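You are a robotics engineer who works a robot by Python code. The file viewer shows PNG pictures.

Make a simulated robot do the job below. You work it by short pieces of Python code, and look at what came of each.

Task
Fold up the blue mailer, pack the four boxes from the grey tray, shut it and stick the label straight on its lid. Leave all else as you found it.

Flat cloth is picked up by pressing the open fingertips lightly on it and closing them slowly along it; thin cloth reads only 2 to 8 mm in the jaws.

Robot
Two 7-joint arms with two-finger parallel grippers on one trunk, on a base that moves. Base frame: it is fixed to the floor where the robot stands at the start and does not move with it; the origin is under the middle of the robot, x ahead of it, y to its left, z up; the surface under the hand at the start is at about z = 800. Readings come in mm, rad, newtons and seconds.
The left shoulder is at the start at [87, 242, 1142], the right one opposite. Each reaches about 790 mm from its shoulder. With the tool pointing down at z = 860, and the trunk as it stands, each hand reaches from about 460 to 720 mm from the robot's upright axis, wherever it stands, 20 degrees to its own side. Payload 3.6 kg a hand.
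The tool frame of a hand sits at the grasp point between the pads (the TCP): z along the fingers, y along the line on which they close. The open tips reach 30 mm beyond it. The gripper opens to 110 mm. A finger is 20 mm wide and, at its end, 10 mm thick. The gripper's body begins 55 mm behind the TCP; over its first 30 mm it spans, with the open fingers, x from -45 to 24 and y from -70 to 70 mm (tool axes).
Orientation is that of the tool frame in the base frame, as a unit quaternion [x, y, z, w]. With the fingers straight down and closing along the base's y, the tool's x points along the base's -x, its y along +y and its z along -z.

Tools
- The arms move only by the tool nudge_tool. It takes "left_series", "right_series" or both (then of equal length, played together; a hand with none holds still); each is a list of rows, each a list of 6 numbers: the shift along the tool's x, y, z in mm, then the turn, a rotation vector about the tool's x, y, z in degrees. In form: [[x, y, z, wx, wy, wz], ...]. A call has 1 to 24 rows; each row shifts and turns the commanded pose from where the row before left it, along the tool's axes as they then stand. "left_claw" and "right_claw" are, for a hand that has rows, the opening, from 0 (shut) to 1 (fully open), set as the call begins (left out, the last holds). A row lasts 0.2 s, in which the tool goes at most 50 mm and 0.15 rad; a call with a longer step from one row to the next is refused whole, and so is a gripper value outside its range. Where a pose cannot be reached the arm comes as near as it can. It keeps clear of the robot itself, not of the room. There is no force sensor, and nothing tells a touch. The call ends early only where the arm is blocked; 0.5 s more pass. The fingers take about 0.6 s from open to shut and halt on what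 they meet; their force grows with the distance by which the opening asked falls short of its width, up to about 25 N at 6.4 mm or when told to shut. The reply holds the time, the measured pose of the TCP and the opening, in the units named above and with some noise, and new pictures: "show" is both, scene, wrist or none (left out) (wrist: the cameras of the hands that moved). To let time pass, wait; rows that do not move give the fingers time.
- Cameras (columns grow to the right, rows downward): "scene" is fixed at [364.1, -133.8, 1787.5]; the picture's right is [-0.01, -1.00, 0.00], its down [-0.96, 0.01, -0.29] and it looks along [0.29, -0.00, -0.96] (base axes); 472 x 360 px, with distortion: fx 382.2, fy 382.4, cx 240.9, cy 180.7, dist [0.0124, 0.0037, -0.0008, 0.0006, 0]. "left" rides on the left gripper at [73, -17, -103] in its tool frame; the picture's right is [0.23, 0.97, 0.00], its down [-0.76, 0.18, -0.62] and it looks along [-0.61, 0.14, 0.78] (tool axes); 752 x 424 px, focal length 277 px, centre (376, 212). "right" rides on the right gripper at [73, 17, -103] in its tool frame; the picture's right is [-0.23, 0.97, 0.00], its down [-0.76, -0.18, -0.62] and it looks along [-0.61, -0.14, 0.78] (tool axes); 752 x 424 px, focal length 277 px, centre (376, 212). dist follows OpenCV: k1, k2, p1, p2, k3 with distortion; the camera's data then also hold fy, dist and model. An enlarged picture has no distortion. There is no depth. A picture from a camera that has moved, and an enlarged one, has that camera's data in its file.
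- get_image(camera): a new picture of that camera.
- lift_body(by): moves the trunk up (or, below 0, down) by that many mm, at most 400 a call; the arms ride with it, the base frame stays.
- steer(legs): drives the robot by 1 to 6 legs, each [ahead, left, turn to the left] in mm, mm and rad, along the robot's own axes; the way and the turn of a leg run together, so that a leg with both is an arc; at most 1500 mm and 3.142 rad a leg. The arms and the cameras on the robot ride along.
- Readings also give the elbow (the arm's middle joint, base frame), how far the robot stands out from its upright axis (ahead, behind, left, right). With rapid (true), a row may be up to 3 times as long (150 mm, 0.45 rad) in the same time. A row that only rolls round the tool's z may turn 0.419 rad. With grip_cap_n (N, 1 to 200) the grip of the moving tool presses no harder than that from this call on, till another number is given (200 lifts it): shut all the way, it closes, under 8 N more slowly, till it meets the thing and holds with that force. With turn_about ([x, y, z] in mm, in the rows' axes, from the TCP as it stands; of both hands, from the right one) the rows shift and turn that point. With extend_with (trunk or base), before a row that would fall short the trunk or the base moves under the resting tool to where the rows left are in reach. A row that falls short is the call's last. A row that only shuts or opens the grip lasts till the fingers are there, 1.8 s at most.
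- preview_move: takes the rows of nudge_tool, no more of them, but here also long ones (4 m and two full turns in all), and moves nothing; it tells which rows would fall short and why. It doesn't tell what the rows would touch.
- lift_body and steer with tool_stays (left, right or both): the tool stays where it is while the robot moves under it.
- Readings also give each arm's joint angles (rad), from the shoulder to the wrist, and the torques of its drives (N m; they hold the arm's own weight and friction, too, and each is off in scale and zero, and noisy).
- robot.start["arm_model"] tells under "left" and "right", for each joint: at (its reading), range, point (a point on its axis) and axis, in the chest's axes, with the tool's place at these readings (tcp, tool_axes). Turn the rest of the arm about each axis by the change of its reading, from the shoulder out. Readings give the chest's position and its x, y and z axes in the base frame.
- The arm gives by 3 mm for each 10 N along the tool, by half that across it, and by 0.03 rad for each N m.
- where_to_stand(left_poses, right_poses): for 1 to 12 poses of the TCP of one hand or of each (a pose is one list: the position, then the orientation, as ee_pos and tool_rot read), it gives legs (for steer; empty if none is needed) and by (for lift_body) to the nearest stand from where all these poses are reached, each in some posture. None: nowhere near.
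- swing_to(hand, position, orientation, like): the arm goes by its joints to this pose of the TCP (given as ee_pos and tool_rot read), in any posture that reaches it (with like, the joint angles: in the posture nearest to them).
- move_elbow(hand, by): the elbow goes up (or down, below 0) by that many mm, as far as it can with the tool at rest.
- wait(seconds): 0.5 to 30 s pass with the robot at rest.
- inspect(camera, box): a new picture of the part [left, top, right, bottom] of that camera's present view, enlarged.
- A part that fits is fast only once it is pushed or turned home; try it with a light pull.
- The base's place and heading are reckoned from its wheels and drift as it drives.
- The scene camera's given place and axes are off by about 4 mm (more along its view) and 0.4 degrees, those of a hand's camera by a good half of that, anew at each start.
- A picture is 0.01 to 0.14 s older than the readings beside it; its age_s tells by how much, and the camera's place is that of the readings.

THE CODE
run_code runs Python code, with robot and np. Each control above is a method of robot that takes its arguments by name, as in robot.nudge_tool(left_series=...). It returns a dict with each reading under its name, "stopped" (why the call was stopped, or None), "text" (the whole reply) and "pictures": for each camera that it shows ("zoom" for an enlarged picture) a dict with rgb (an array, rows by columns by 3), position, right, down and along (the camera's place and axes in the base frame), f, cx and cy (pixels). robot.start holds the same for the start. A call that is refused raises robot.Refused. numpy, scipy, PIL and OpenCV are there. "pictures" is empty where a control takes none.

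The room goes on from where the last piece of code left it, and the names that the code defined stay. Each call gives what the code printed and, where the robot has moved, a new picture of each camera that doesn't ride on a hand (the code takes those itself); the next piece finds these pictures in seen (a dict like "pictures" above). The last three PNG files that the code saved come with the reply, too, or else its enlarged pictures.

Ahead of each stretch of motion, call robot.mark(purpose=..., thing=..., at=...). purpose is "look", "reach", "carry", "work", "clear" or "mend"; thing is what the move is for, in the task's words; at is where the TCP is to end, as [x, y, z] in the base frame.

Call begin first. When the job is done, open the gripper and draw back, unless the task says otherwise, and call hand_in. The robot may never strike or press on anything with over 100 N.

Request:
begin()

```text
The code runs in /workdir/runs/start0.
clock: 0.0
left_ee_pos: [410.4, -36.5, 980.8]
left_tool_rot: [-0.002, 1.0, 0.0, -0.001]
left_gripper_width: 109.9
left_joint angles: [1.93, 0.127, -1.649, 1.765, -1.97, 1.789, -2.075]
left_joint torques: [18.34, 0.52, 6.38, -1.33, 0.18, 0.08, -0.1]
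left_elbow: [396.5, 255.4, 1191.9]
right_ee_pos: [324.0, -411.9, 984.9]
right_tool_rot: [0.001, 1.0, -0.001, 0.0]
right_gripper_width: 109.8
right_joint angles: [0.401, 2.121, -0.407, 2.321, -1.616, 1.306, -3.005]
right_joint torques: [5.02, 8.17, 3.76, -1.92, -0.07, 0.08, -0.03]
right_elbow: [82.0, -514.5, 1297.6]
trunk travel left (down, up): [-258.0, 505.0]
robot x, y, heading: [-3.7, -1.1, 0.001]
stands out: [474.0, 320.0, 311.0, 591.0]
chest position: [67.9, -0.3, 1145.0]
chest axes: [[0.9822, 0.0, -0.1877], [0.0, 1.0, 0.0002], [0.1877, -0.0002, 0.9822]]
at 0 s; pictures: scene
```

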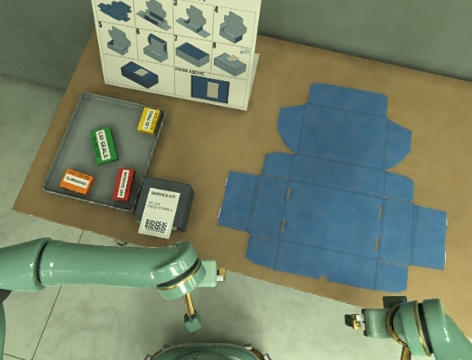

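```python
print(robot.start.keys())
print(robot.start['text'])
print(robot.start['arm_model'])
from PIL import Image
import cv2
def save(p,name):
    Image.fromarray(np.asarray(p['rgb']).astype(np.uint8)).save(name)
r=robot.inspect(camera='scene',box=[90,0,270,120]); save(r['pictures']['zoom'],'a.png')
print({k:v for k,v in r['pictures']['zoom'].items() if k!='rgb'}, r['pictures']['zoom']['rgb'].shape)
r=robot.inspect(camera='scene',box=[205,70,465,310]); save(r['pictures']['zoom'],'b.png')
r=robot.inspect(camera='scene',box=[30,80,210,250]); save(r['pictures']['zoom'],'c.png')
```

```text
dict_keys(['stopped', 'text', 'clock', 'left_ee_pos', 'left_tool_rot', 'left_gripper_width', 'left_joint angles', 'left_joint torques', 'left_elbow', 'right_ee_pos', 'right_tool_rot', 'right_gripper_width', 'right_joint angles', 'right_joint torques', 'right_elbow', 'trunk travel left (down, up)', 'robot x, y, heading', 'stands out', 'chest position', 'chest axes', 'pictures', 'arm_model'])
clock: 0.0
left_ee_pos: [410.4, -36.5, 980.8]
left_tool_rot: [-0.002, 1.0, 0.0, -0.001]
left_gripper_width: 109.9
left_joint angles: [1.93, 0.127, -1.649, 1.765, -1.97, 1.789, -2.075]
left_joint torques: [18.34, 0.52, 6.38, -1.33, 0.18, 0.08, -0.1]
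left_elbow: [396.5, 255.4, 1191.9]
right_ee_pos: [324.0, -411.9, 984.9]
right_tool_rot: [0.001, 1.0, -0.001, 0.0]
right_gripper_width: 109.8
right_joint angles: [0.401, 2.121, -0.407, 2.321, -1.616, 1.306, -3.005]
right_joint torques: [5.02, 8.17, 3.76, -1.92, -0.07, 0.08, -0.03]
right_elbow: [82.0, -514.5, 1297.6]
trunk travel left (down, up): [-258.0, 505.0]
robot x, y, heading: [-3.7, -1.1, 0.001]
stands out: [474.0, 320.0, 311.0, 591.0]
chest position: [67.9, -0.3, 1145.0]
chest axes: [[0.9822, 0.0, -0.1877], [0.0, 1.0, 0.0002], [0.1877, -0.0002, 0.9822]]
{'left': {'at': [1.93086, 0.12811, -1.64969, 1.76383, -1.971, 1.78949, -2.0745], 'range': [[-1.15192, 2.96706], [-0.40143, 2.56563], [-2.56563, 2.56563], [0.03491, 2.51327], [-2.86234, 2.86234], [-2.86234, 2.86234], [-3.00197, 3.00197]], 'point': [[19.4, 173.9, 0.1], [19.4, 241.9, 0.1], [106.3, 253.9, 32.9], [313.2, 253.0, 108.5], [337.5, 159.4, 109.6], [330.9, -35.4, 90.9], [341.2, -35.4, 36.9]], 'axis': [[0.0, -1.0, 0.0002], [-0.3528, 0.0002, 0.9357], [-0.928, -0.1279, -0.3499], [0.3423, 0.0779, -0.9363], [0.0337, 0.9949, 0.0951], [0.6502, 0.4202, 0.633], [-0.1872, 0.0003, 0.9823]], 'slides': [False, False, False, False, False, False, False], 'tcp': [366.5, -35.5, -95.7], 'tool_axes': [[-0.9823, -0.0027, -0.1872], [-0.0026, 1.0, -0.0008], [0.1872, -0.0003, -0.9823]]}, 'right': {'at': [0.4016, 2.12058, -0.40736, 2.32059, -1.616, 1.30481, -3.00476], 'range': [[-1.15192, 2.96706], [-0.40143, 2.56563], [-2.56563, 2.56563], [0.03491, 2.51327], [-2.86234, 2.86234], [-2.86234, 2.86234], [-3.00197, 3.00197]], 'point': [[19.4, -173.4, 0.2], [19.4, -241.5, 0.2], [0.2, -321.3, 45.3], [-15.9, -513.5, 151.7], [77.9, -496.2, 136.0], [245.2, -412.1, 78.8], [255.5, -412.1, 24.8]], 'axis': [[0.0, -1.0, 0.0002], [-0.9202, 0.0, -0.3913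], [-0.2045, -0.8525, 0.4811], [0.0582, 0.48, 0.8753], [0.8545, 0.4294, -0.2923], [-0.0214, 0.8578, -0.5136], [0.1876, -0.0003, -0.9822]], 'slides': [False, False, False, False, False, False, False], 'tcp': [280.9, -412.2, -107.8], 'tool_axes': [[-0.9822, 0.0009, -0.1876], [0.0009, 1.0, -0.0001], [0.1876, -0.0003, -0.9822]]}}
{'position': array([ 364.1, -133.8, 1787.5]), 'right': array([-0.0094, -1.    ,  0.    ]), 'down': array([-0.9559,  0.009 , -0.2936]), 'along': array([ 0.2936, -0.0028, -0.9559]), 'f': 1004.0, 'cx': 395.5, 'cy': 479.2, 'age_s': 0.049} (357, 472, 3)
at 0 s; pictures: a.png, b.png, c.png
```

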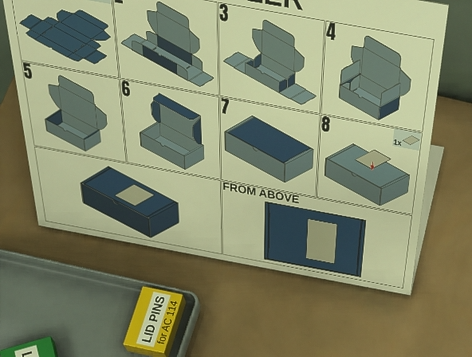

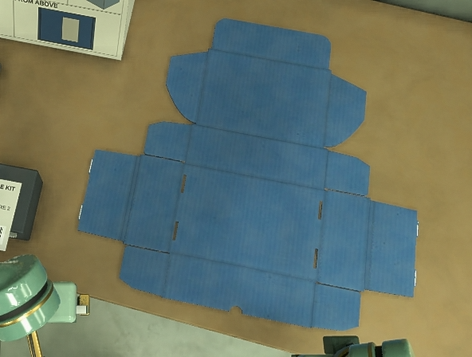

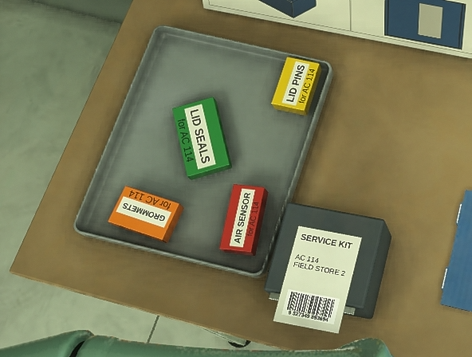

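```python
def zoom(cam,box,name,scale=2):
    r=robot.inspect(camera=cam,box=box); p=r['pictures']['zoom']
    im=Image.fromarray(np.asarray(p['rgb']).astype(np.uint8))
    if scale!=1: im=im.resize((int(im.width*scale),int(im.height*scale)),Image.BICUBIC)
    im.save(name); return p
zoom('scene',[92,0,176,64],'a.png')
zoom('scene',[172,0,256,70],'b.png')
zoom('scene',[100,50,260,115],'c.png')
```

```text
at 0 s; pictures: a.png, b.png, c.png
```

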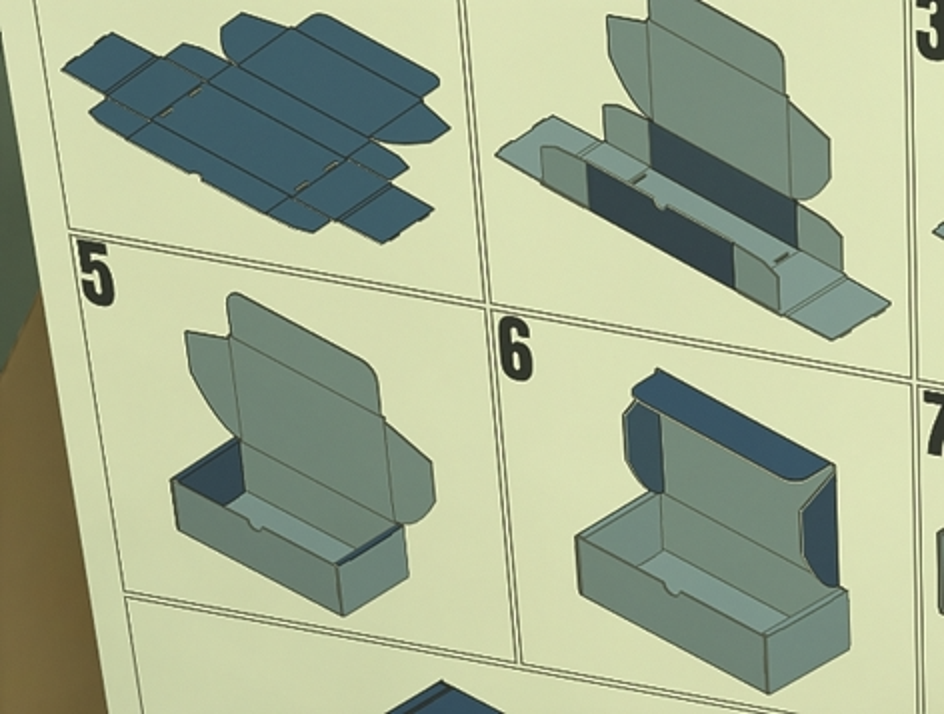

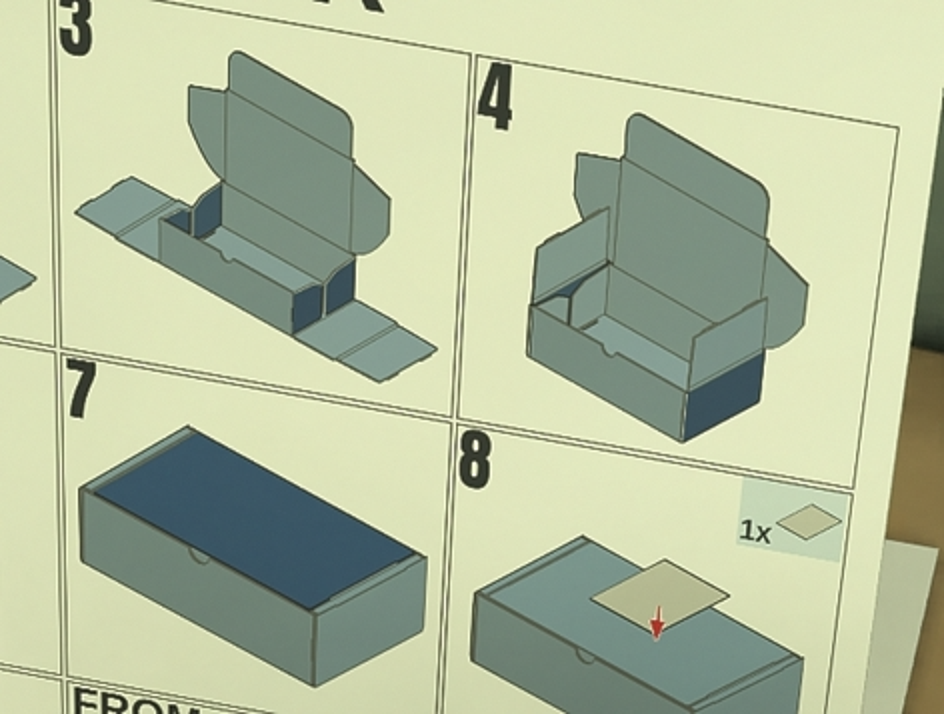

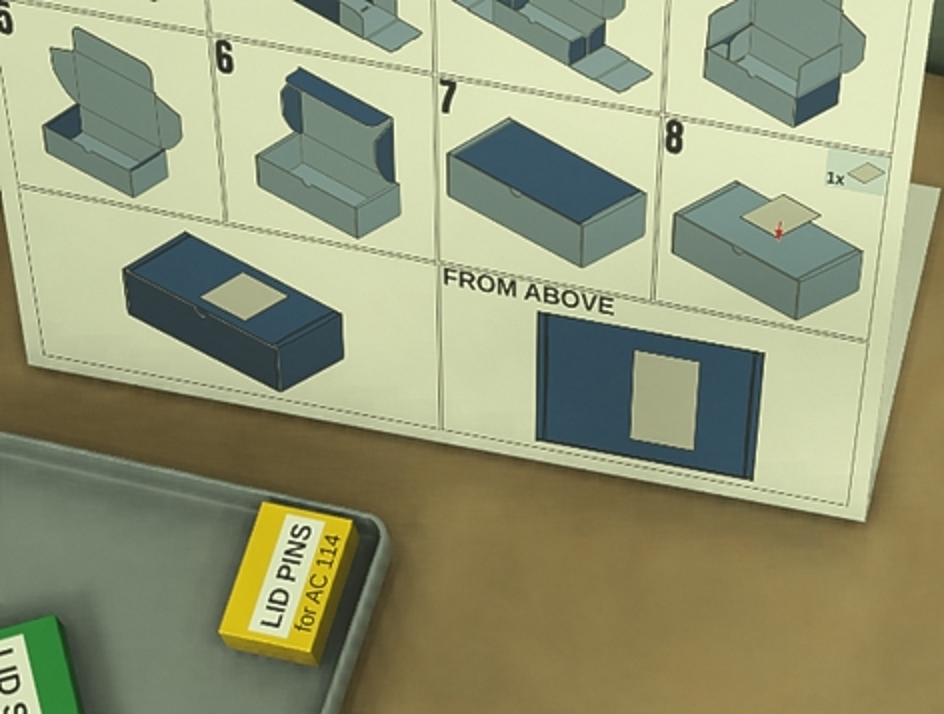

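```python
pl=robot.get_image(camera='left')['pictures']['left']; save(pl,'a.png')
pr=robot.get_image(camera='right')['pictures']['right']; save(pr,'b.png')
ps=robot.get_image(camera='scene')['pictures']['scene']
for p in (pl,pr,ps): print({k:v for k,v in p.items() if k!='rgb'})
zoom('scene',[120,165,210,250],'c.png')
```

```text
{'position': array([ 337.1,  -52.2, 1085.6]), 'right': array([-0.2305,  0.973 ,  0.0011]), 'down': array([0.7632, 0.1801, 0.6205]), 'along': array([ 0.6036,  0.1439, -0.7842]), 'f': 277.1, 'cx': 376.0, 'cy': 212.0, 'age_s': 0.02}
{'position': array([ 252.5, -395.9, 1089.2]), 'right': array([ 2.284e-01,  9.735e-01, -5.000e-04]), 'down': array([ 0.7614, -0.1782,  0.6232]), 'along': array([ 0.6067, -0.1427, -0.7821]), 'f': 277.1, 'cx': 376.0, 'cy': 212.0, 'age_s': 0.026}
{'position': array([ 364.1, -133.8, 1787.5]), 'right': array([-0.0094, -1.    ,  0.    ]), 'down': array([-0.9559,  0.009 , -0.2936]), 'along': array([ 0.2936, -0.0028, -0.9559]), 'f': 382.2, 'cx': 240.9, 'cy': 180.7, 'fy': 382.4, 'dist': array([ 0.0124,  0.0037, -0.0008,  0.0006,  0.    ]), 'model': 'radial', 'age_s': 0.049}
at 0 s; pictures: a.png, b.png, c.png
```

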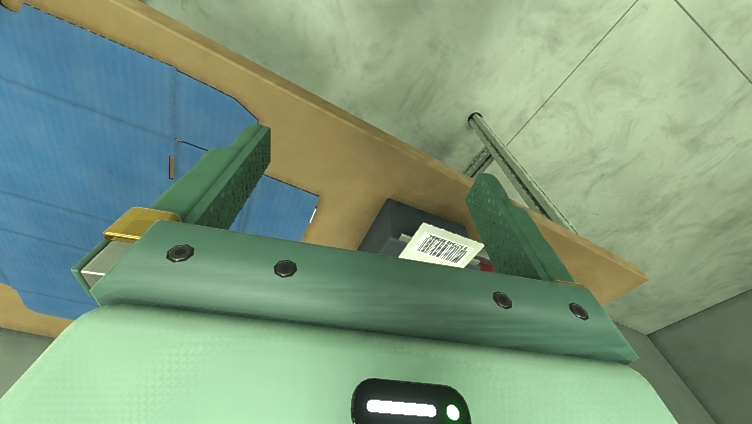

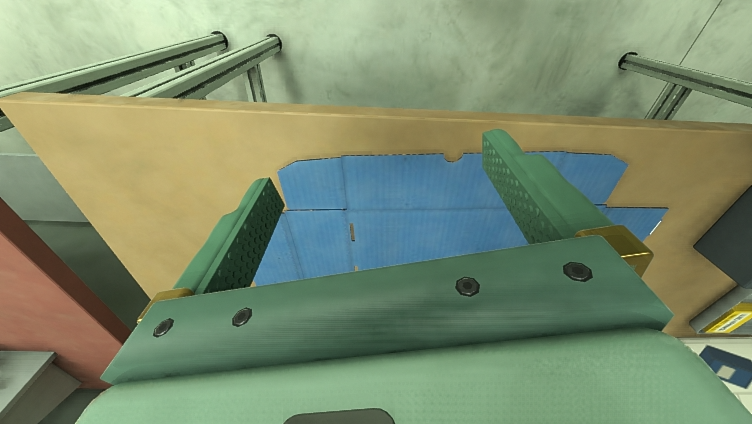

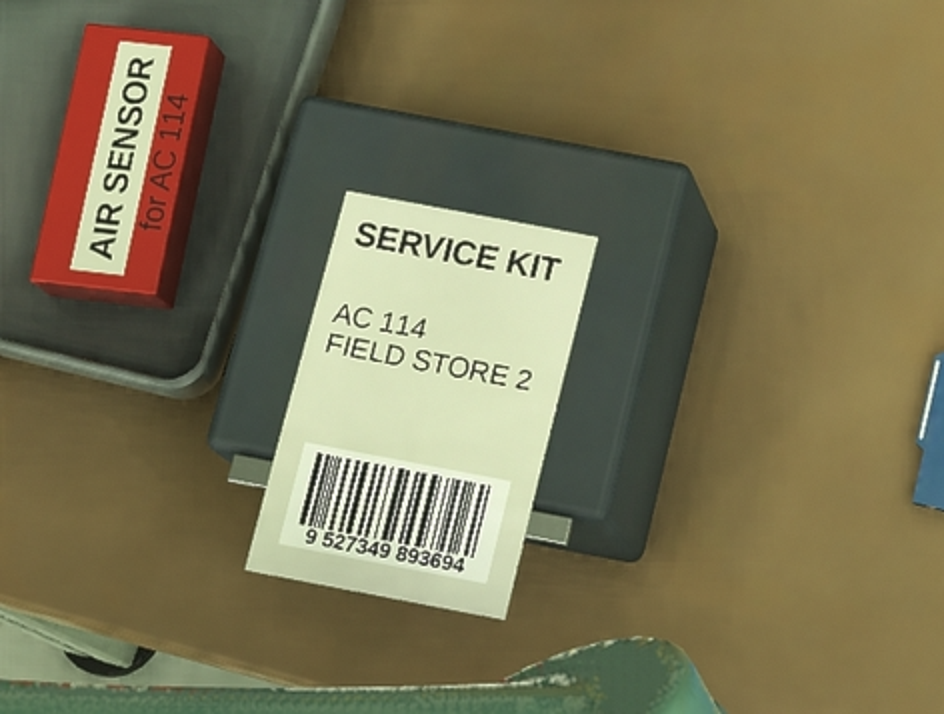

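```python
from scipy.spatial.transform import Rotation as Rot
def ray(p,u,v):
    if 'dist' in p and p.get('dist') is not None:
        K=np.array([[p['f'],0,p['cx']],[0,p.get('fy',p['f']),p['cy']],[0,0,1]])
        x,y=cv2.undistortPoints(np.array([[[u,v]]],float),K,np.array(p['dist']))[0,0]
    else:
        x=(u-p['cx'])/p['f']; y=(v-p['cy'])/p['f']
    d=np.array(p['along'])+x*np.array(p['right'])+y*np.array(p['down'])
    return np.array(p['position'],float),d/np.linalg.norm(d)
def bp(p,u,v,z):
    o,d=ray(p,u,v); return o+d*(z-o[2])/d[2]
def proj(p,P):
    P=np.asarray(P,float); q=P-np.array(p['position'])
    zc=q@np.array(p['along']); x=q@np.array(p['right'])/zc; y=q@np.array(p['down'])/zc
    if 'dist' in p and p.get('dist') is not None:
        k1,k2,p1,p2,k3=p['dist']; r2=x*x+y*y; s=1+k1*r2+k2*r2*r2+k3*r2**3
        x,y=x*s+2*p1*x*y+p2*(r2+2*x*x), y*s+p1*(r2+2*y*y)+2*p2*x*y
    return np.stack([p['cx']+p['f']*x,p['cy']+p.get('fy',p['f'])*y],-1)
def tri(obs):
    A=np.zeros((3,3));b=np.zeros(3)
    for p,u,v in obs:
        o,d=ray(p,u,v); M=np.eye(3)-np.outer(d,d); A+=M;b+=M@o
    X=np.linalg.solve(A,b)
    res=[np.linalg.norm(np.cross(X-ray(p,u,v)[0],ray(p,u,v)[1])) for p,u,v in obs]
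    return X,res
def tiles(box,w=78,h=59):
    out=[]
    x0,y0,x1,y1=box
    nx=int(np.ceil((x1-x0-w)/(w-8)))+1; ny=int(np.ceil((y1-y0-h)/(h-8)))+1
    for x in np.linspace(x0,x1-w,max(nx,1)):
        for y in np.linspace(y0,y1-h,max(ny,1)):
            out.append(robot.inspect(camera='scene',box=[int(x),int(y),int(x)+w,int(y)+h])['pictures']['zoom'])
    return out
def ortho(ps_,O,ex,ey,xr,yr,res=0.5):
    # image columns along ex, rows along -ey
    xs=np.arange(xr[0],xr[1],res); ys=np.arange(yr[1],yr[0],-res)
    X,Y=np.meshgrid(xs,ys)
    P=np.asarray(O,float)+X[...,None]*np.asarray(ex,float)+Y[...,None]*np.asarray(ey,float)
    acc=np.zeros(X.shape+(3,));W=np.zeros(X.shape)
    for p in ps_:
        uv=proj(p,P).astype(np.float32); H,Wd=p['rgb'].shape[:2]
        w=np.clip(np.minimum(np.minimum(uv[...,0],Wd-1-uv[...,0]),np.minimum(uv[...,1],H-1-uv[...,1])),0,30)
        w=w*(((P-np.array(p['position']))@np.array(p['along']))>0)
        im=cv2.remap(np.asarray(p['rgb']).astype(np.float32),uv[...,0],uv[...,1],cv2.INTER_LINEAR)
        acc+=im*w[...,None];W+=w
    return (acc/np.maximum(W,1e-6)[...,None]).astype(np.uint8)
def grid(im,xr,yr,res,step=50,col=(255,255,0)):
    im=im.copy()
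    for x in np.arange(np.ceil(xr[0]/step)*step,xr[1],step):
        c=int(round((x-xr[0])/res))
        cv2.putText(im,str(int(x)),(c+2,12),cv2.FONT_HERSHEY_SIMPLEX,0.4,col,1)
        for y in np.arange(np.ceil(yr[0]/step)*step,yr[1],step):
            r=int(round((yr[1]-y)/res)); cv2.drawMarker(im,(c,r),col,cv2.MARKER_CROSS,7,1)
    for y in np.arange(np.ceil(yr[0]/step)*step,yr[1],step):
        r=int(round((yr[1]-y)/res)); cv2.putText(im,str(int(y)),(2,r-2),cv2.FONT_HERSHEY_SIMPLEX,0.4,col,1)
    return im
T0=tiles([205,70,465,310])
print(len(T0))
# columns = -y, rows = -x
xr=(60,740); yr=(330,1020)
im=ortho(T0,[0,0,801],[0,-1,0],[1,0,0],xr,yr,0.6)
Image.fromarray(grid(im,xr,yr,0.6)).save('a.png')
```

```text
20
at 0 s; pictures: a.png
```

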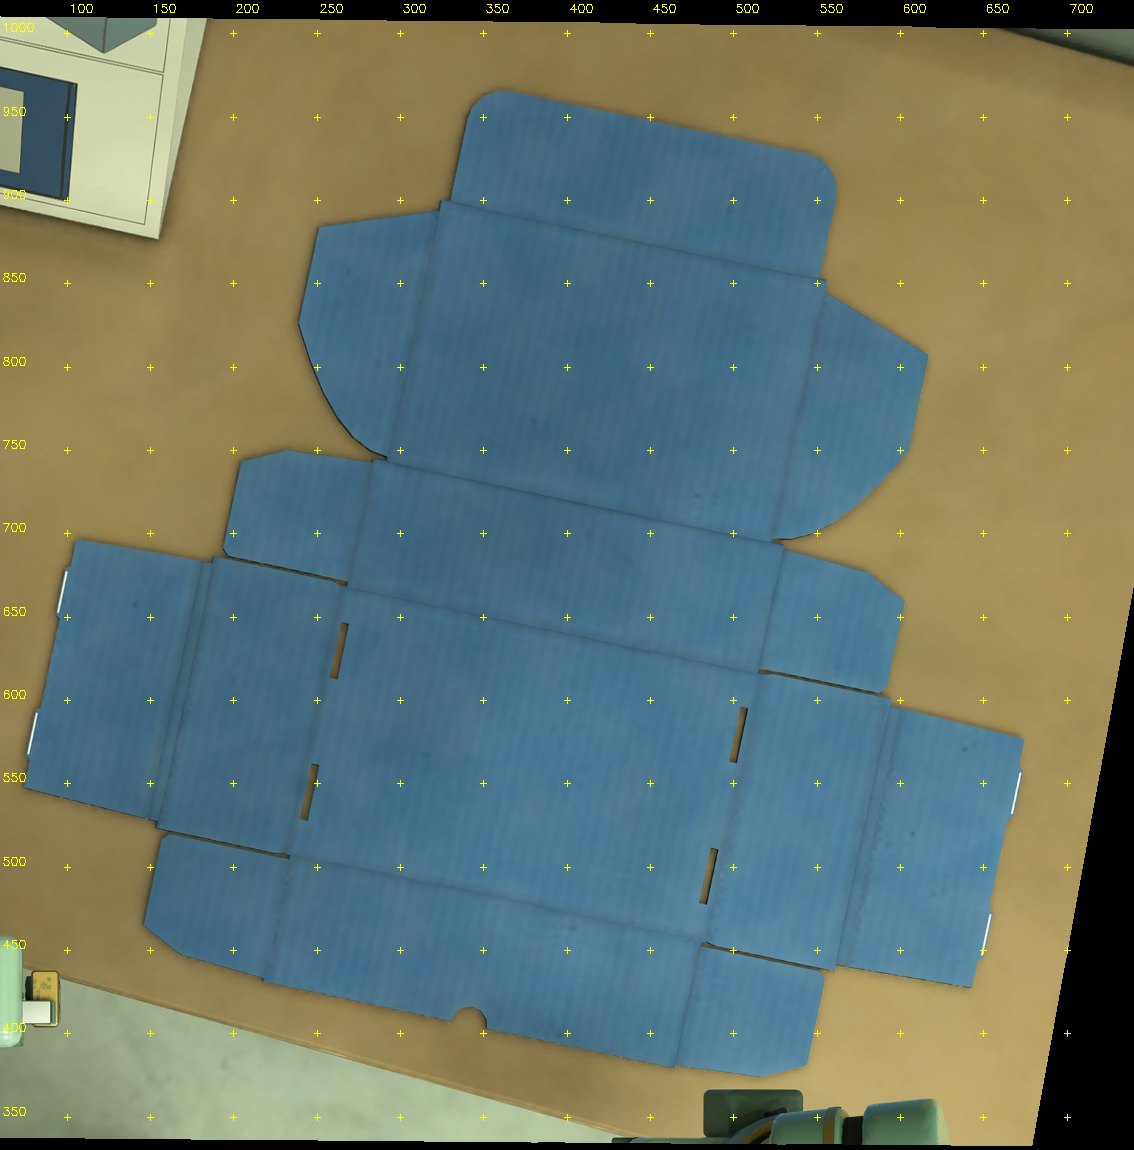

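```python
zr=[robot.inspect(camera='right',box=b)['pictures']['zoom'] for b in ([260,130,480,280],[480,130,700,280])]
zl=[robot.inspect(camera='left',box=b)['pictures']['zoom'] for b in ([0,0,200,200],[130,60,340,240])]
xr=(60,640); yr=(330,640)
a=ortho(zr,[0,0,801],[0,-1,0],[1,0,0],xr,yr,0.6)
b=ortho(zl,[0,0,801],[0,-1,0],[1,0,0],xr,yr,0.6)
c=ortho(T0,[0,0,801],[0,-1,0],[1,0,0],xr,yr,0.6)
Image.fromarray(grid(a,xr,yr,0.6)).save('a.png')
Image.fromarray(grid(b,xr,yr,0.6)).save('b.png')
Image.fromarray(grid(c,xr,yr,0.6)).save('c.png')
```

```text
at 0 s; pictures: a.png, b.png, c.png
```

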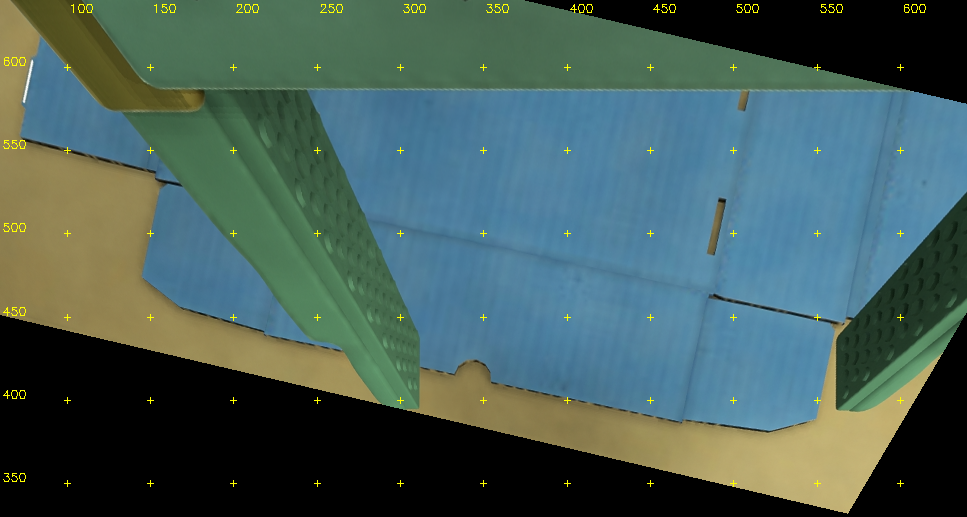

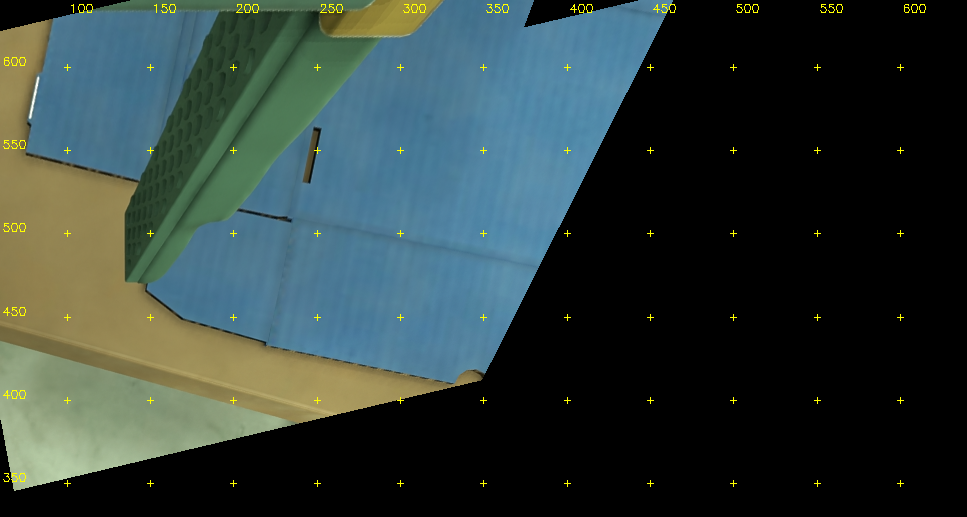

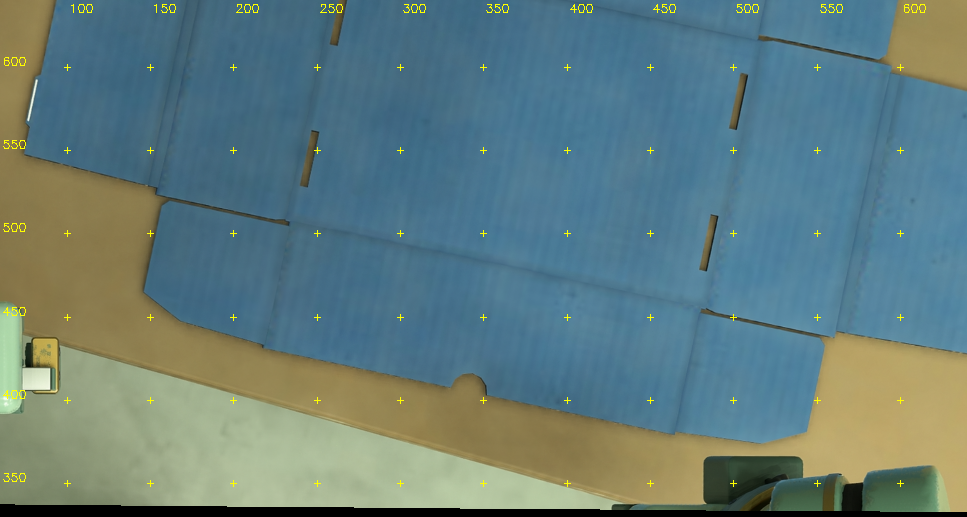

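```python
zoom('right',[265,145,390,245],'a.png',1.5)
zoom('right',[570,140,695,250],'b.png',1.5)
zoom('left',[0,200,130,340],'c.png',1.5)
```

```text
at 0 s; pictures: a.png, b.png, c.png
```

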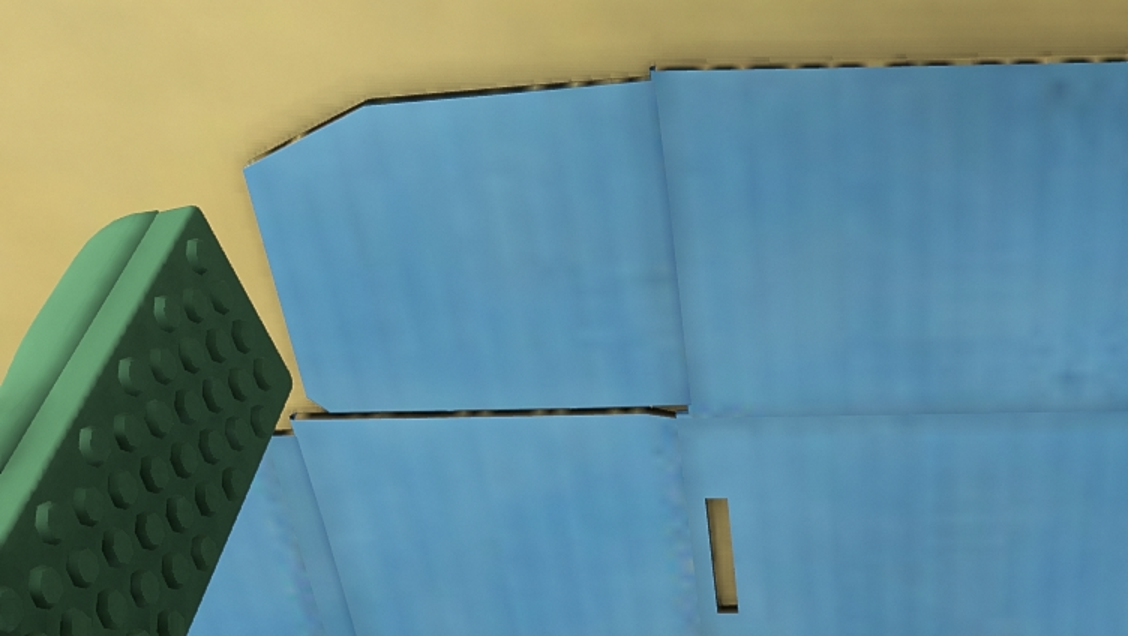

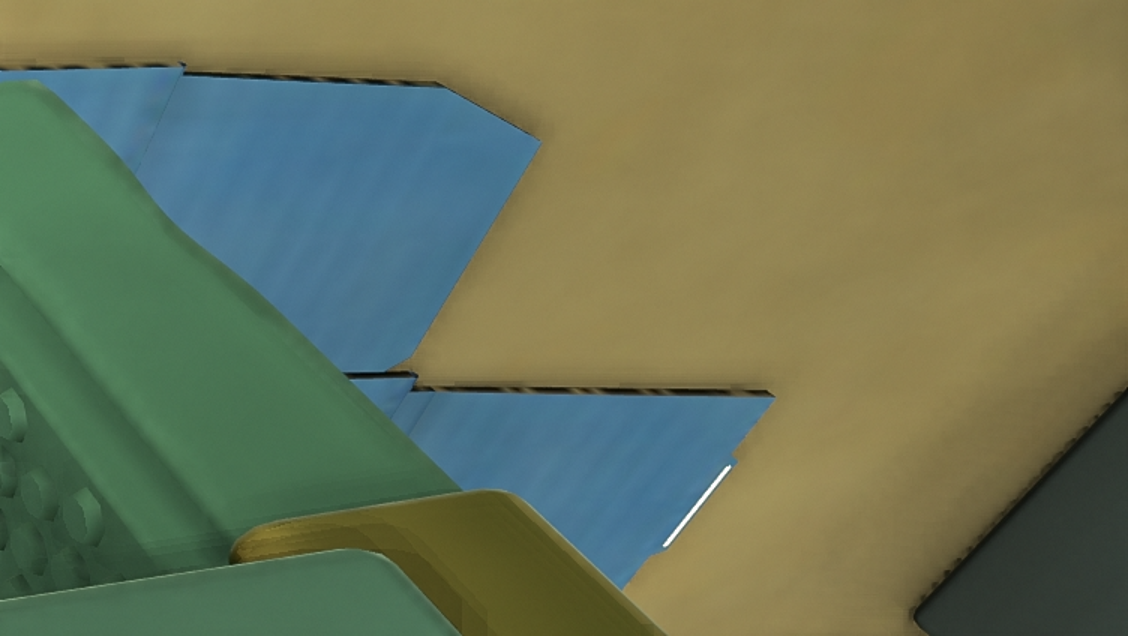

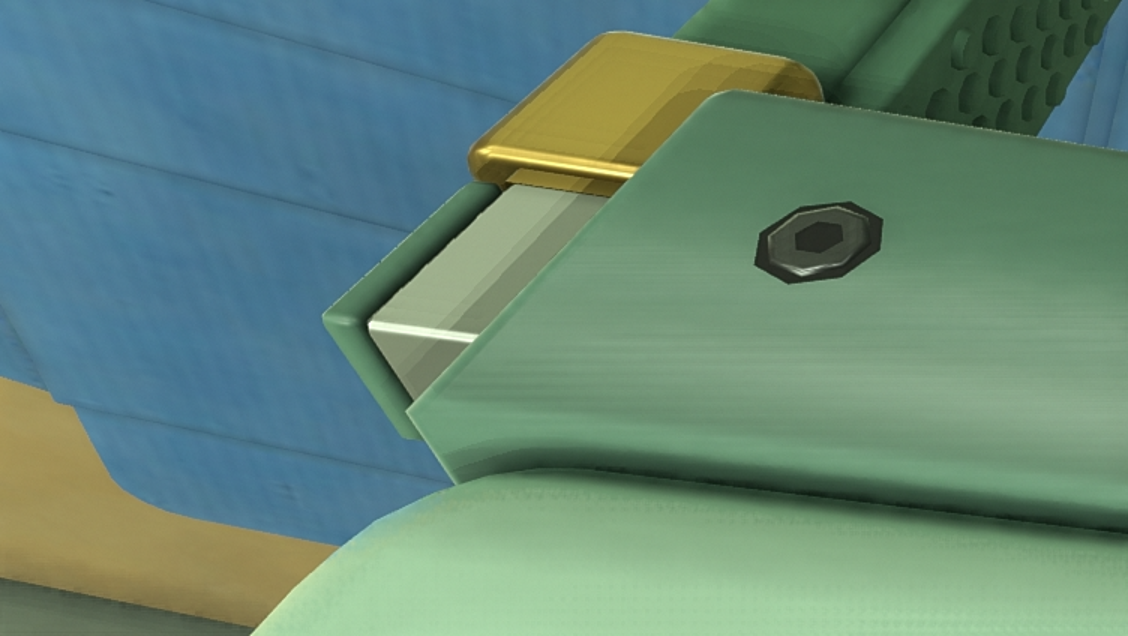

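```python
# blank frame: u to the right along front wall, v away from robot
ang=np.radians(-12.0)
ev=np.array([np.cos(ang),np.sin(ang),0]); eu=np.array([np.sin(ang),-np.cos(ang),0])
O=np.array([561.5,-374.5,803])
for nm,xr,yr in (('a.png',(-300,10),(-180,190)),('b.png',(-10,300),(-180,190)),('c.png',(-220,220),(130,420))):
    res=1/3 if nm!='c.png' else 0.4
    im=ortho(T0,O,eu,ev,xr,yr,res)
    g=np.clip((im.astype(float)-40)*1.7,0,255).astype(np.uint8)
    Image.fromarray(grid(g,xr,yr,res,20)).save(nm)
```

```text
at 0 s; pictures: a.png, b.png, c.png
```

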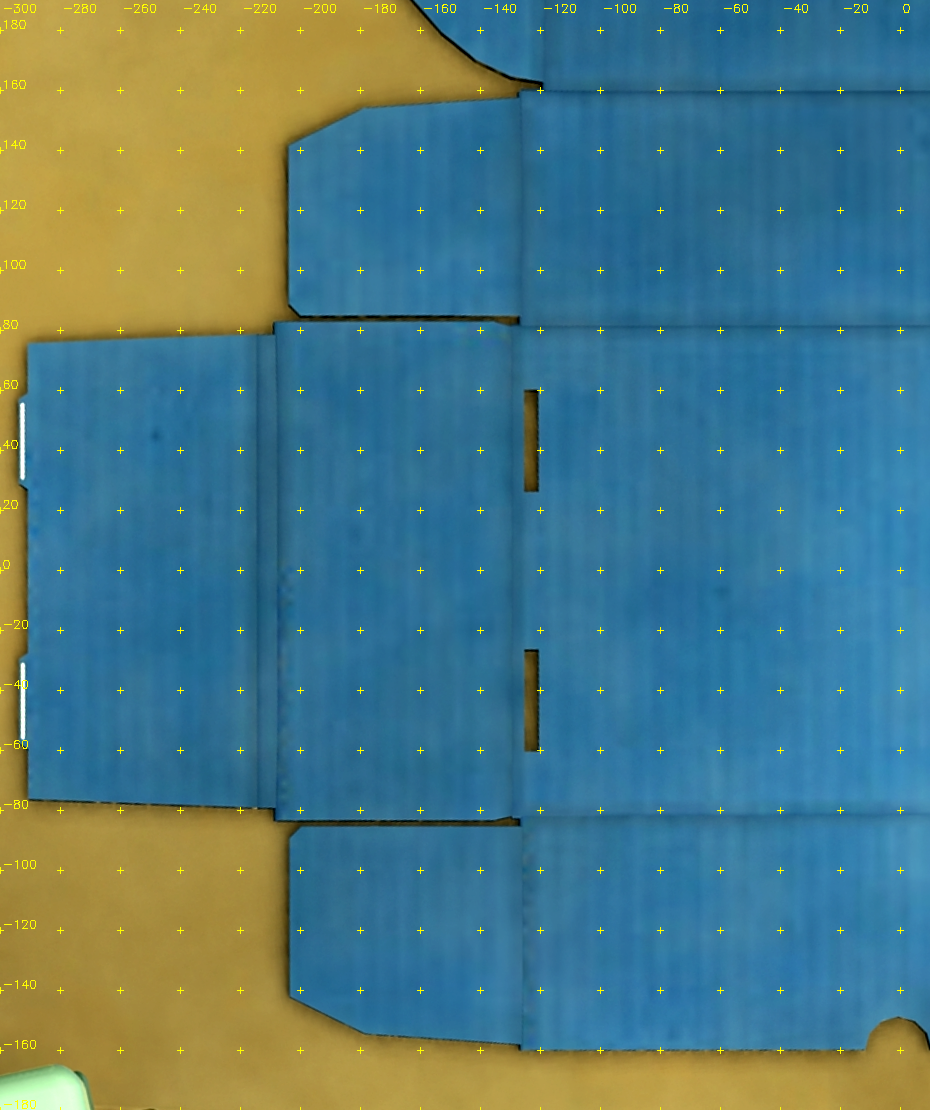

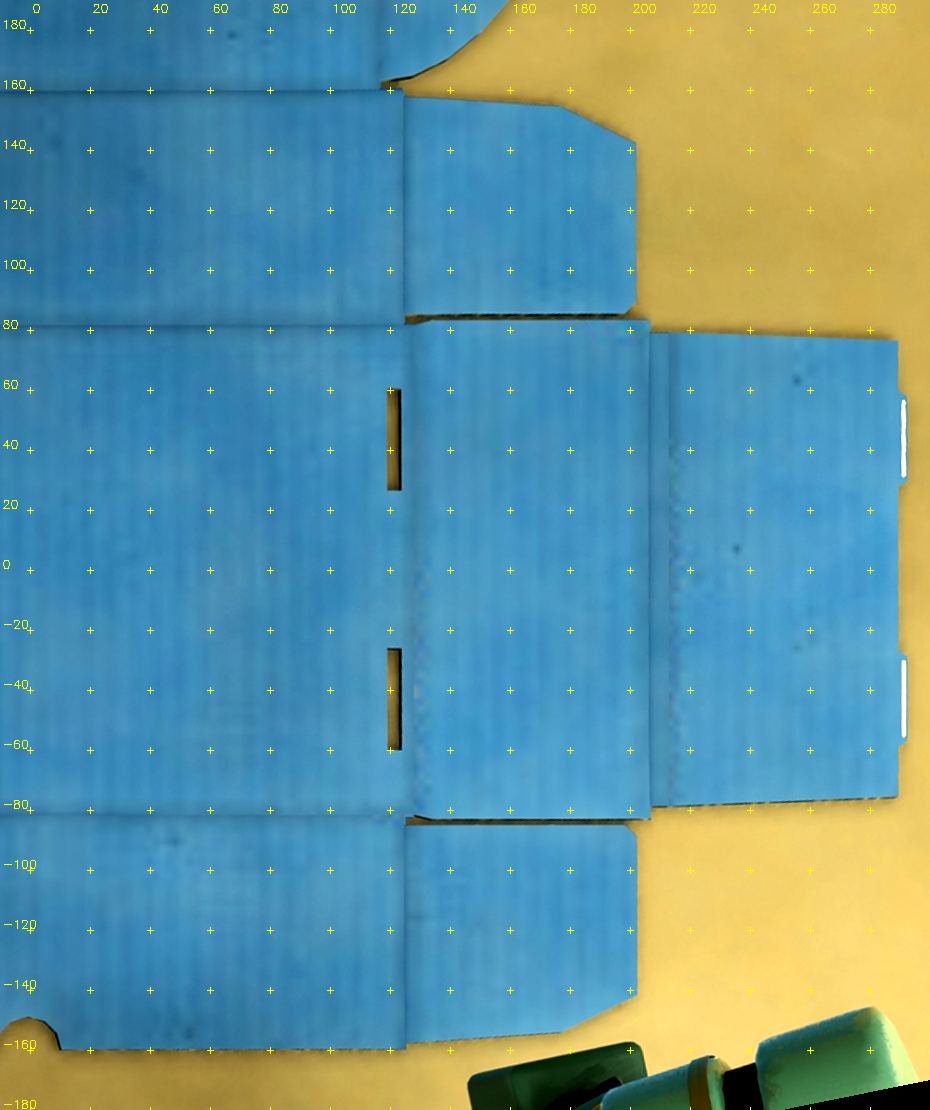

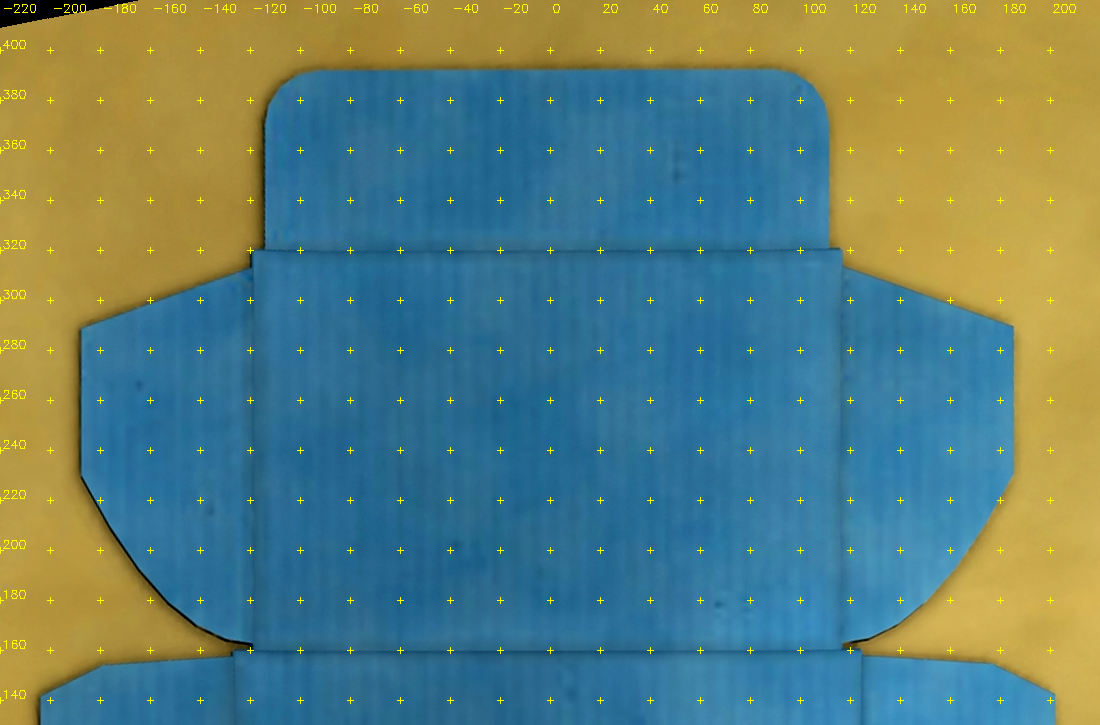

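```python
def pose(r,h): return np.array(r[h+'_ee_pos'],float), Rot.from_quat(r[h+'_tool_rot'])
def draw(p,pts,name,scale=1.5,lines=()):
    im=cv2.resize(np.asarray(p['rgb']).astype(np.uint8),None,fx=scale,fy=scale,interpolation=cv2.INTER_CUBIC)
    for P in pts:
        u,v=(proj(p,P)+0.5)*scale-0.5
        if abs(u)<1e4 and abs(v)<1e4: cv2.drawMarker(im,(int(round(u)),int(round(v))),(255,0,0),cv2.MARKER_CROSS,9,1)
    for L in lines:
        uv=((proj(p,np.array(L))+0.5)*scale-0.5)
        if np.abs(uv).max()<1e4: cv2.polylines(im,[np.round(uv*8).astype(np.int32)],False,(255,0,0),1,cv2.LINE_AA,3)
    if name: Image.fromarray(im).save(name)
    return im
ims=[]
for h,boxes in (('left',([200,110,300,200],[440,160,540,250])),('right',([210,165,310,255],[460,115,560,205]))):
    r=robot.get_image(camera=h); print([k for k in r.keys()])
    P,R=pose(robot.start,h)
    row=[]
    for b in boxes:
        p=robot.inspect(camera=h,box=b)['pictures']['zoom']
        L=[[P+R.apply([sx*10,sy*55,z]) for sx,z in ((1,0),(1,30),(-1,30),(-1,0))] for sy in (1,-1)]
        L+=[[P+R.apply([10,sy*y,z]) for y,z in ((55,30),(65,30),(65,10))] for sy in (1,-1)]
        row.append(draw(p,[],None,1.0,L))
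    ims.append(np.hstack(row))
Image.fromarray(ims[0]).save('a.png');Image.fromarray(ims[1]).save('b.png')
zoom('scene',[0,230,240,360],'c.png',2)
```

```text
['stopped', 'text', 'taken', 'pictures']
['stopped', 'text', 'taken', 'pictures']
at 0 s; pictures: a.png, b.png, c.png
```

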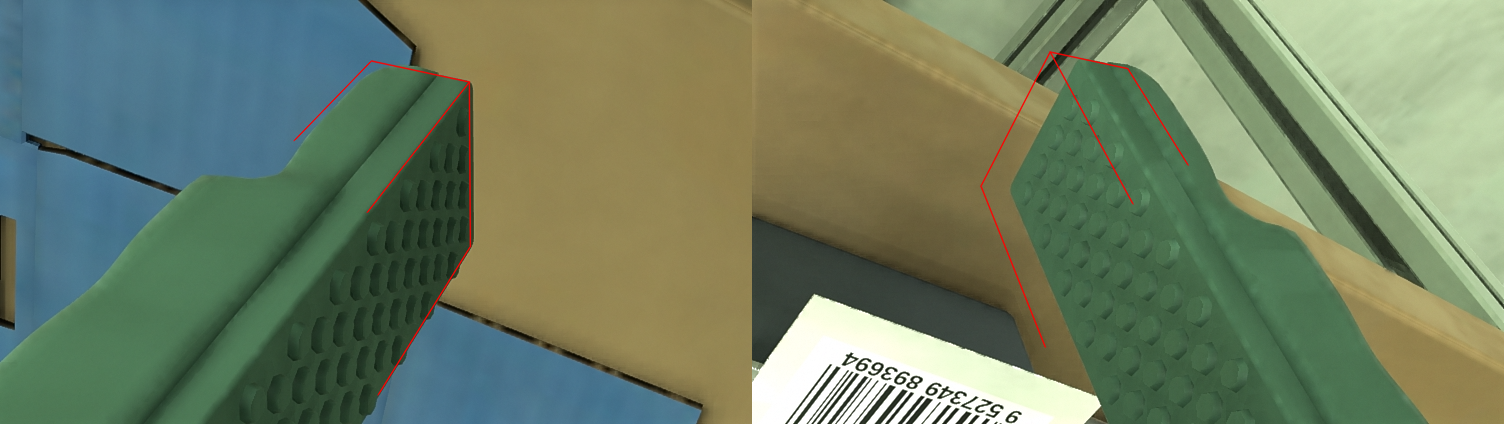

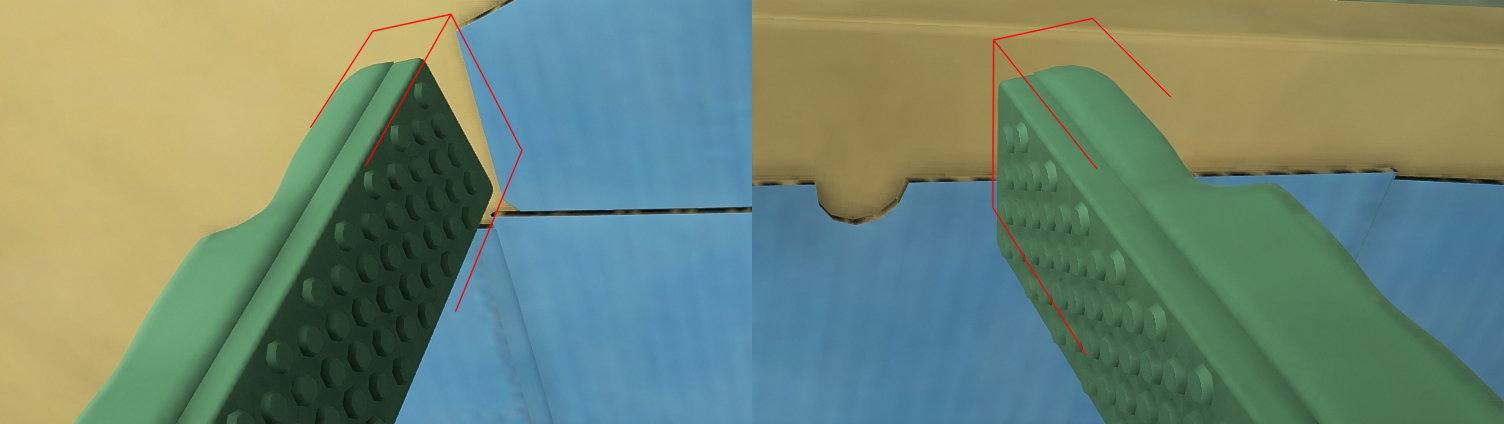

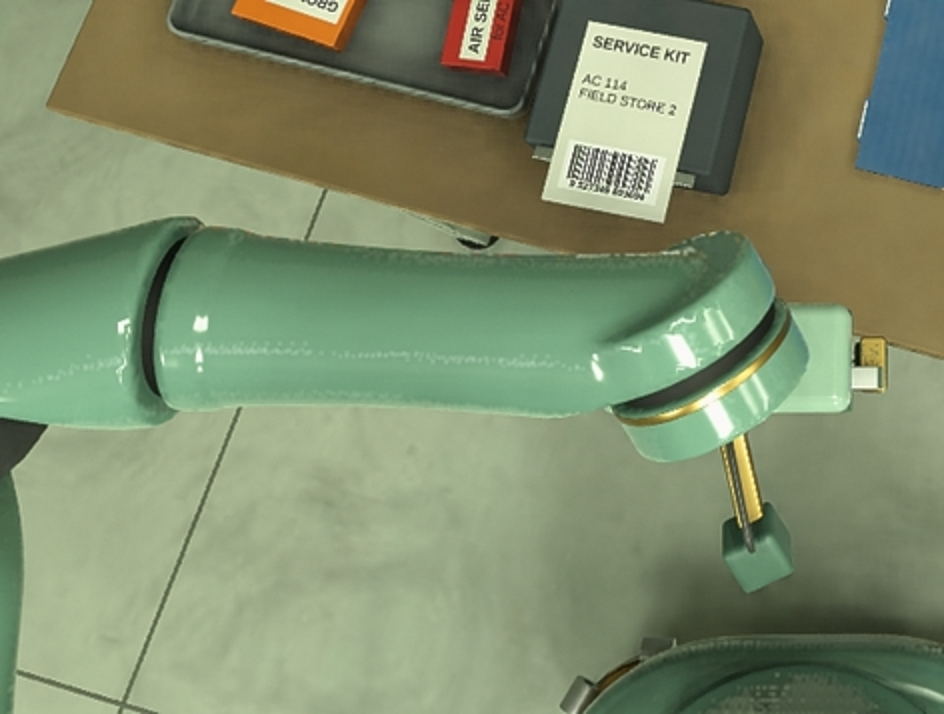

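```python
AM=robot.start['arm_model']
def fk_chest(h,q):
    m=AM[h]; T=np.eye(4); pts=[];axs=[]
    for i in range(7):
        p=np.array(m['point'][i]);a=np.array(m['axis'][i]);a=a/np.linalg.norm(a)
        pts.append(T[:3,:3]@p+T[:3,3]);axs.append(T[:3,:3]@a)
        R=Rot.from_rotvec(a*(q[i]-m['at'][i])).as_matrix()
        M=np.eye(4);M[:3,:3]=R;M[:3,3]=p-R@p
        T=T@M
    P=T[:3,:3]@np.array(m['tcp'])+T[:3,3]
    R=T[:3,:3]@np.array(m['tool_axes']).T
    return P,R,np.array(pts),np.array(axs)
def fk(h,q,r):
    C=np.array(r['chest position']);A=np.array(r['chest axes']).T
    P,R,pts,axs=fk_chest(h,q)
    return C+A@P,A@R,C+pts@A.T,axs@A.T
for h in ('left','right'):
    P,R,pts,axs=fk(h,robot.start[h+'_joint angles'],robot.start); print(P,R.round(3),pts.round(0),sep='\n')
    P,R,pts,axs=fk_chest(h,np.zeros(7)); print('zero',P.round(),R.round(2),pts.round(0),axs.round(2),sep='\n')
def row_to(P0,R0,P1,R1):
    return list(R0.inv().apply(np.asarray(P1)-P0))+list(np.degrees((R0.inv()*R1).as_rotvec()))
P,R=pose(robot.start,'left')
for tgt in ([330,70,830],[380,70,830],[420,70,830],[330,200,830],[640,125,860],[680,125,860]):
    r=robot.preview_move(left_series=[[float(x) for x in row_to(P,R,tgt,R)]]); print(tgt,r['text'])
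```

```text
[408.95289665 -36.28527117 982.03496181]
[[-1.     0.    -0.002]
 [ 0.     1.    -0.001]
 [ 0.002 -0.001 -1.   ]]
[[  87.  174. 1141.]
 [  87.  242. 1142.]
 [ 179.  253. 1157.]
 [ 396.  252. 1193.]
 [ 420.  159. 1189.]
 [ 409.  -36. 1172.]
 [ 409.  -36. 1117.]]
zero
[  20.  242. -790.]
[[-1. -0.  0.]
 [-0.  1. -0.]
 [-0. -0. -1.]]
[[  19.  174.    0.]
 [  19.  242.    0.]
 [  19.  242.  -94.]
 [  49.  242. -312.]
 [  20.  242. -404.]
 [  20.  242. -600.]
 [  20.  242. -655.]]
[[ 0.   -1.    0.  ]
 [ 1.    0.    0.  ]
 [-0.    0.    1.  ]
 [ 0.   -1.    0.  ]
 [-0.    0.    1.  ]
 [-0.   -0.87  0.5 ]
 [-0.    0.    1.  ]]
[ 323.24630341 -412.4396948   986.28060366]
[[-1.     0.001 -0.002]
 [ 0.001  1.    -0.001]
 [ 0.002 -0.001 -1.   ]]
[[  87. -174. 1142.]
 [  87. -242. 1142.]
 [  77. -322. 1189.]
 [  81. -514. 1297.]
 [ 170. -496. 1264.]
 [ 323. -412. 1176.]
 [ 323. -412. 1121.]]
zero
[  20. -242. -790.]
[[-1.  0.  0.]
 [ 0.  1. -0.]
 [-0. -0. -1.]]
[[  19. -173.    0.]
 [  19. -241.    0.]
 [  19. -242.  -93.]
 [  49. -242. -312.]
 [  20. -242. -404.]
 [  20. -242. -600.]
 [  20. -242. -655.]]
[[ 0.   -1.    0.  ]
 [-1.    0.   -0.  ]
 [ 0.   -0.   -1.  ]
 [-0.   -1.    0.  ]
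 [ 0.   -0.   -1.  ]
 [-0.   -0.87 -0.5 ]
 [ 0.   -0.   -1.  ]]
[330, 70, 830] every row is in reach
[380, 70, 830] every row is in reach
[420, 70, 830] every row is in reach
[330, 200, 830] every row is in reach
[640, 125, 860] every row is in reach
[680, 125, 860] left hand would fall short: row 1 (row 1: joint 7 at its end (1 is at the shoulder); short by 35.0 mm and 0.0 rad; the last pose is in reach with the trunk moved by -150.0 mm; with extend_with the robot looks for a place from which the rows are in reach)
at 0 s; pictures: scene
```

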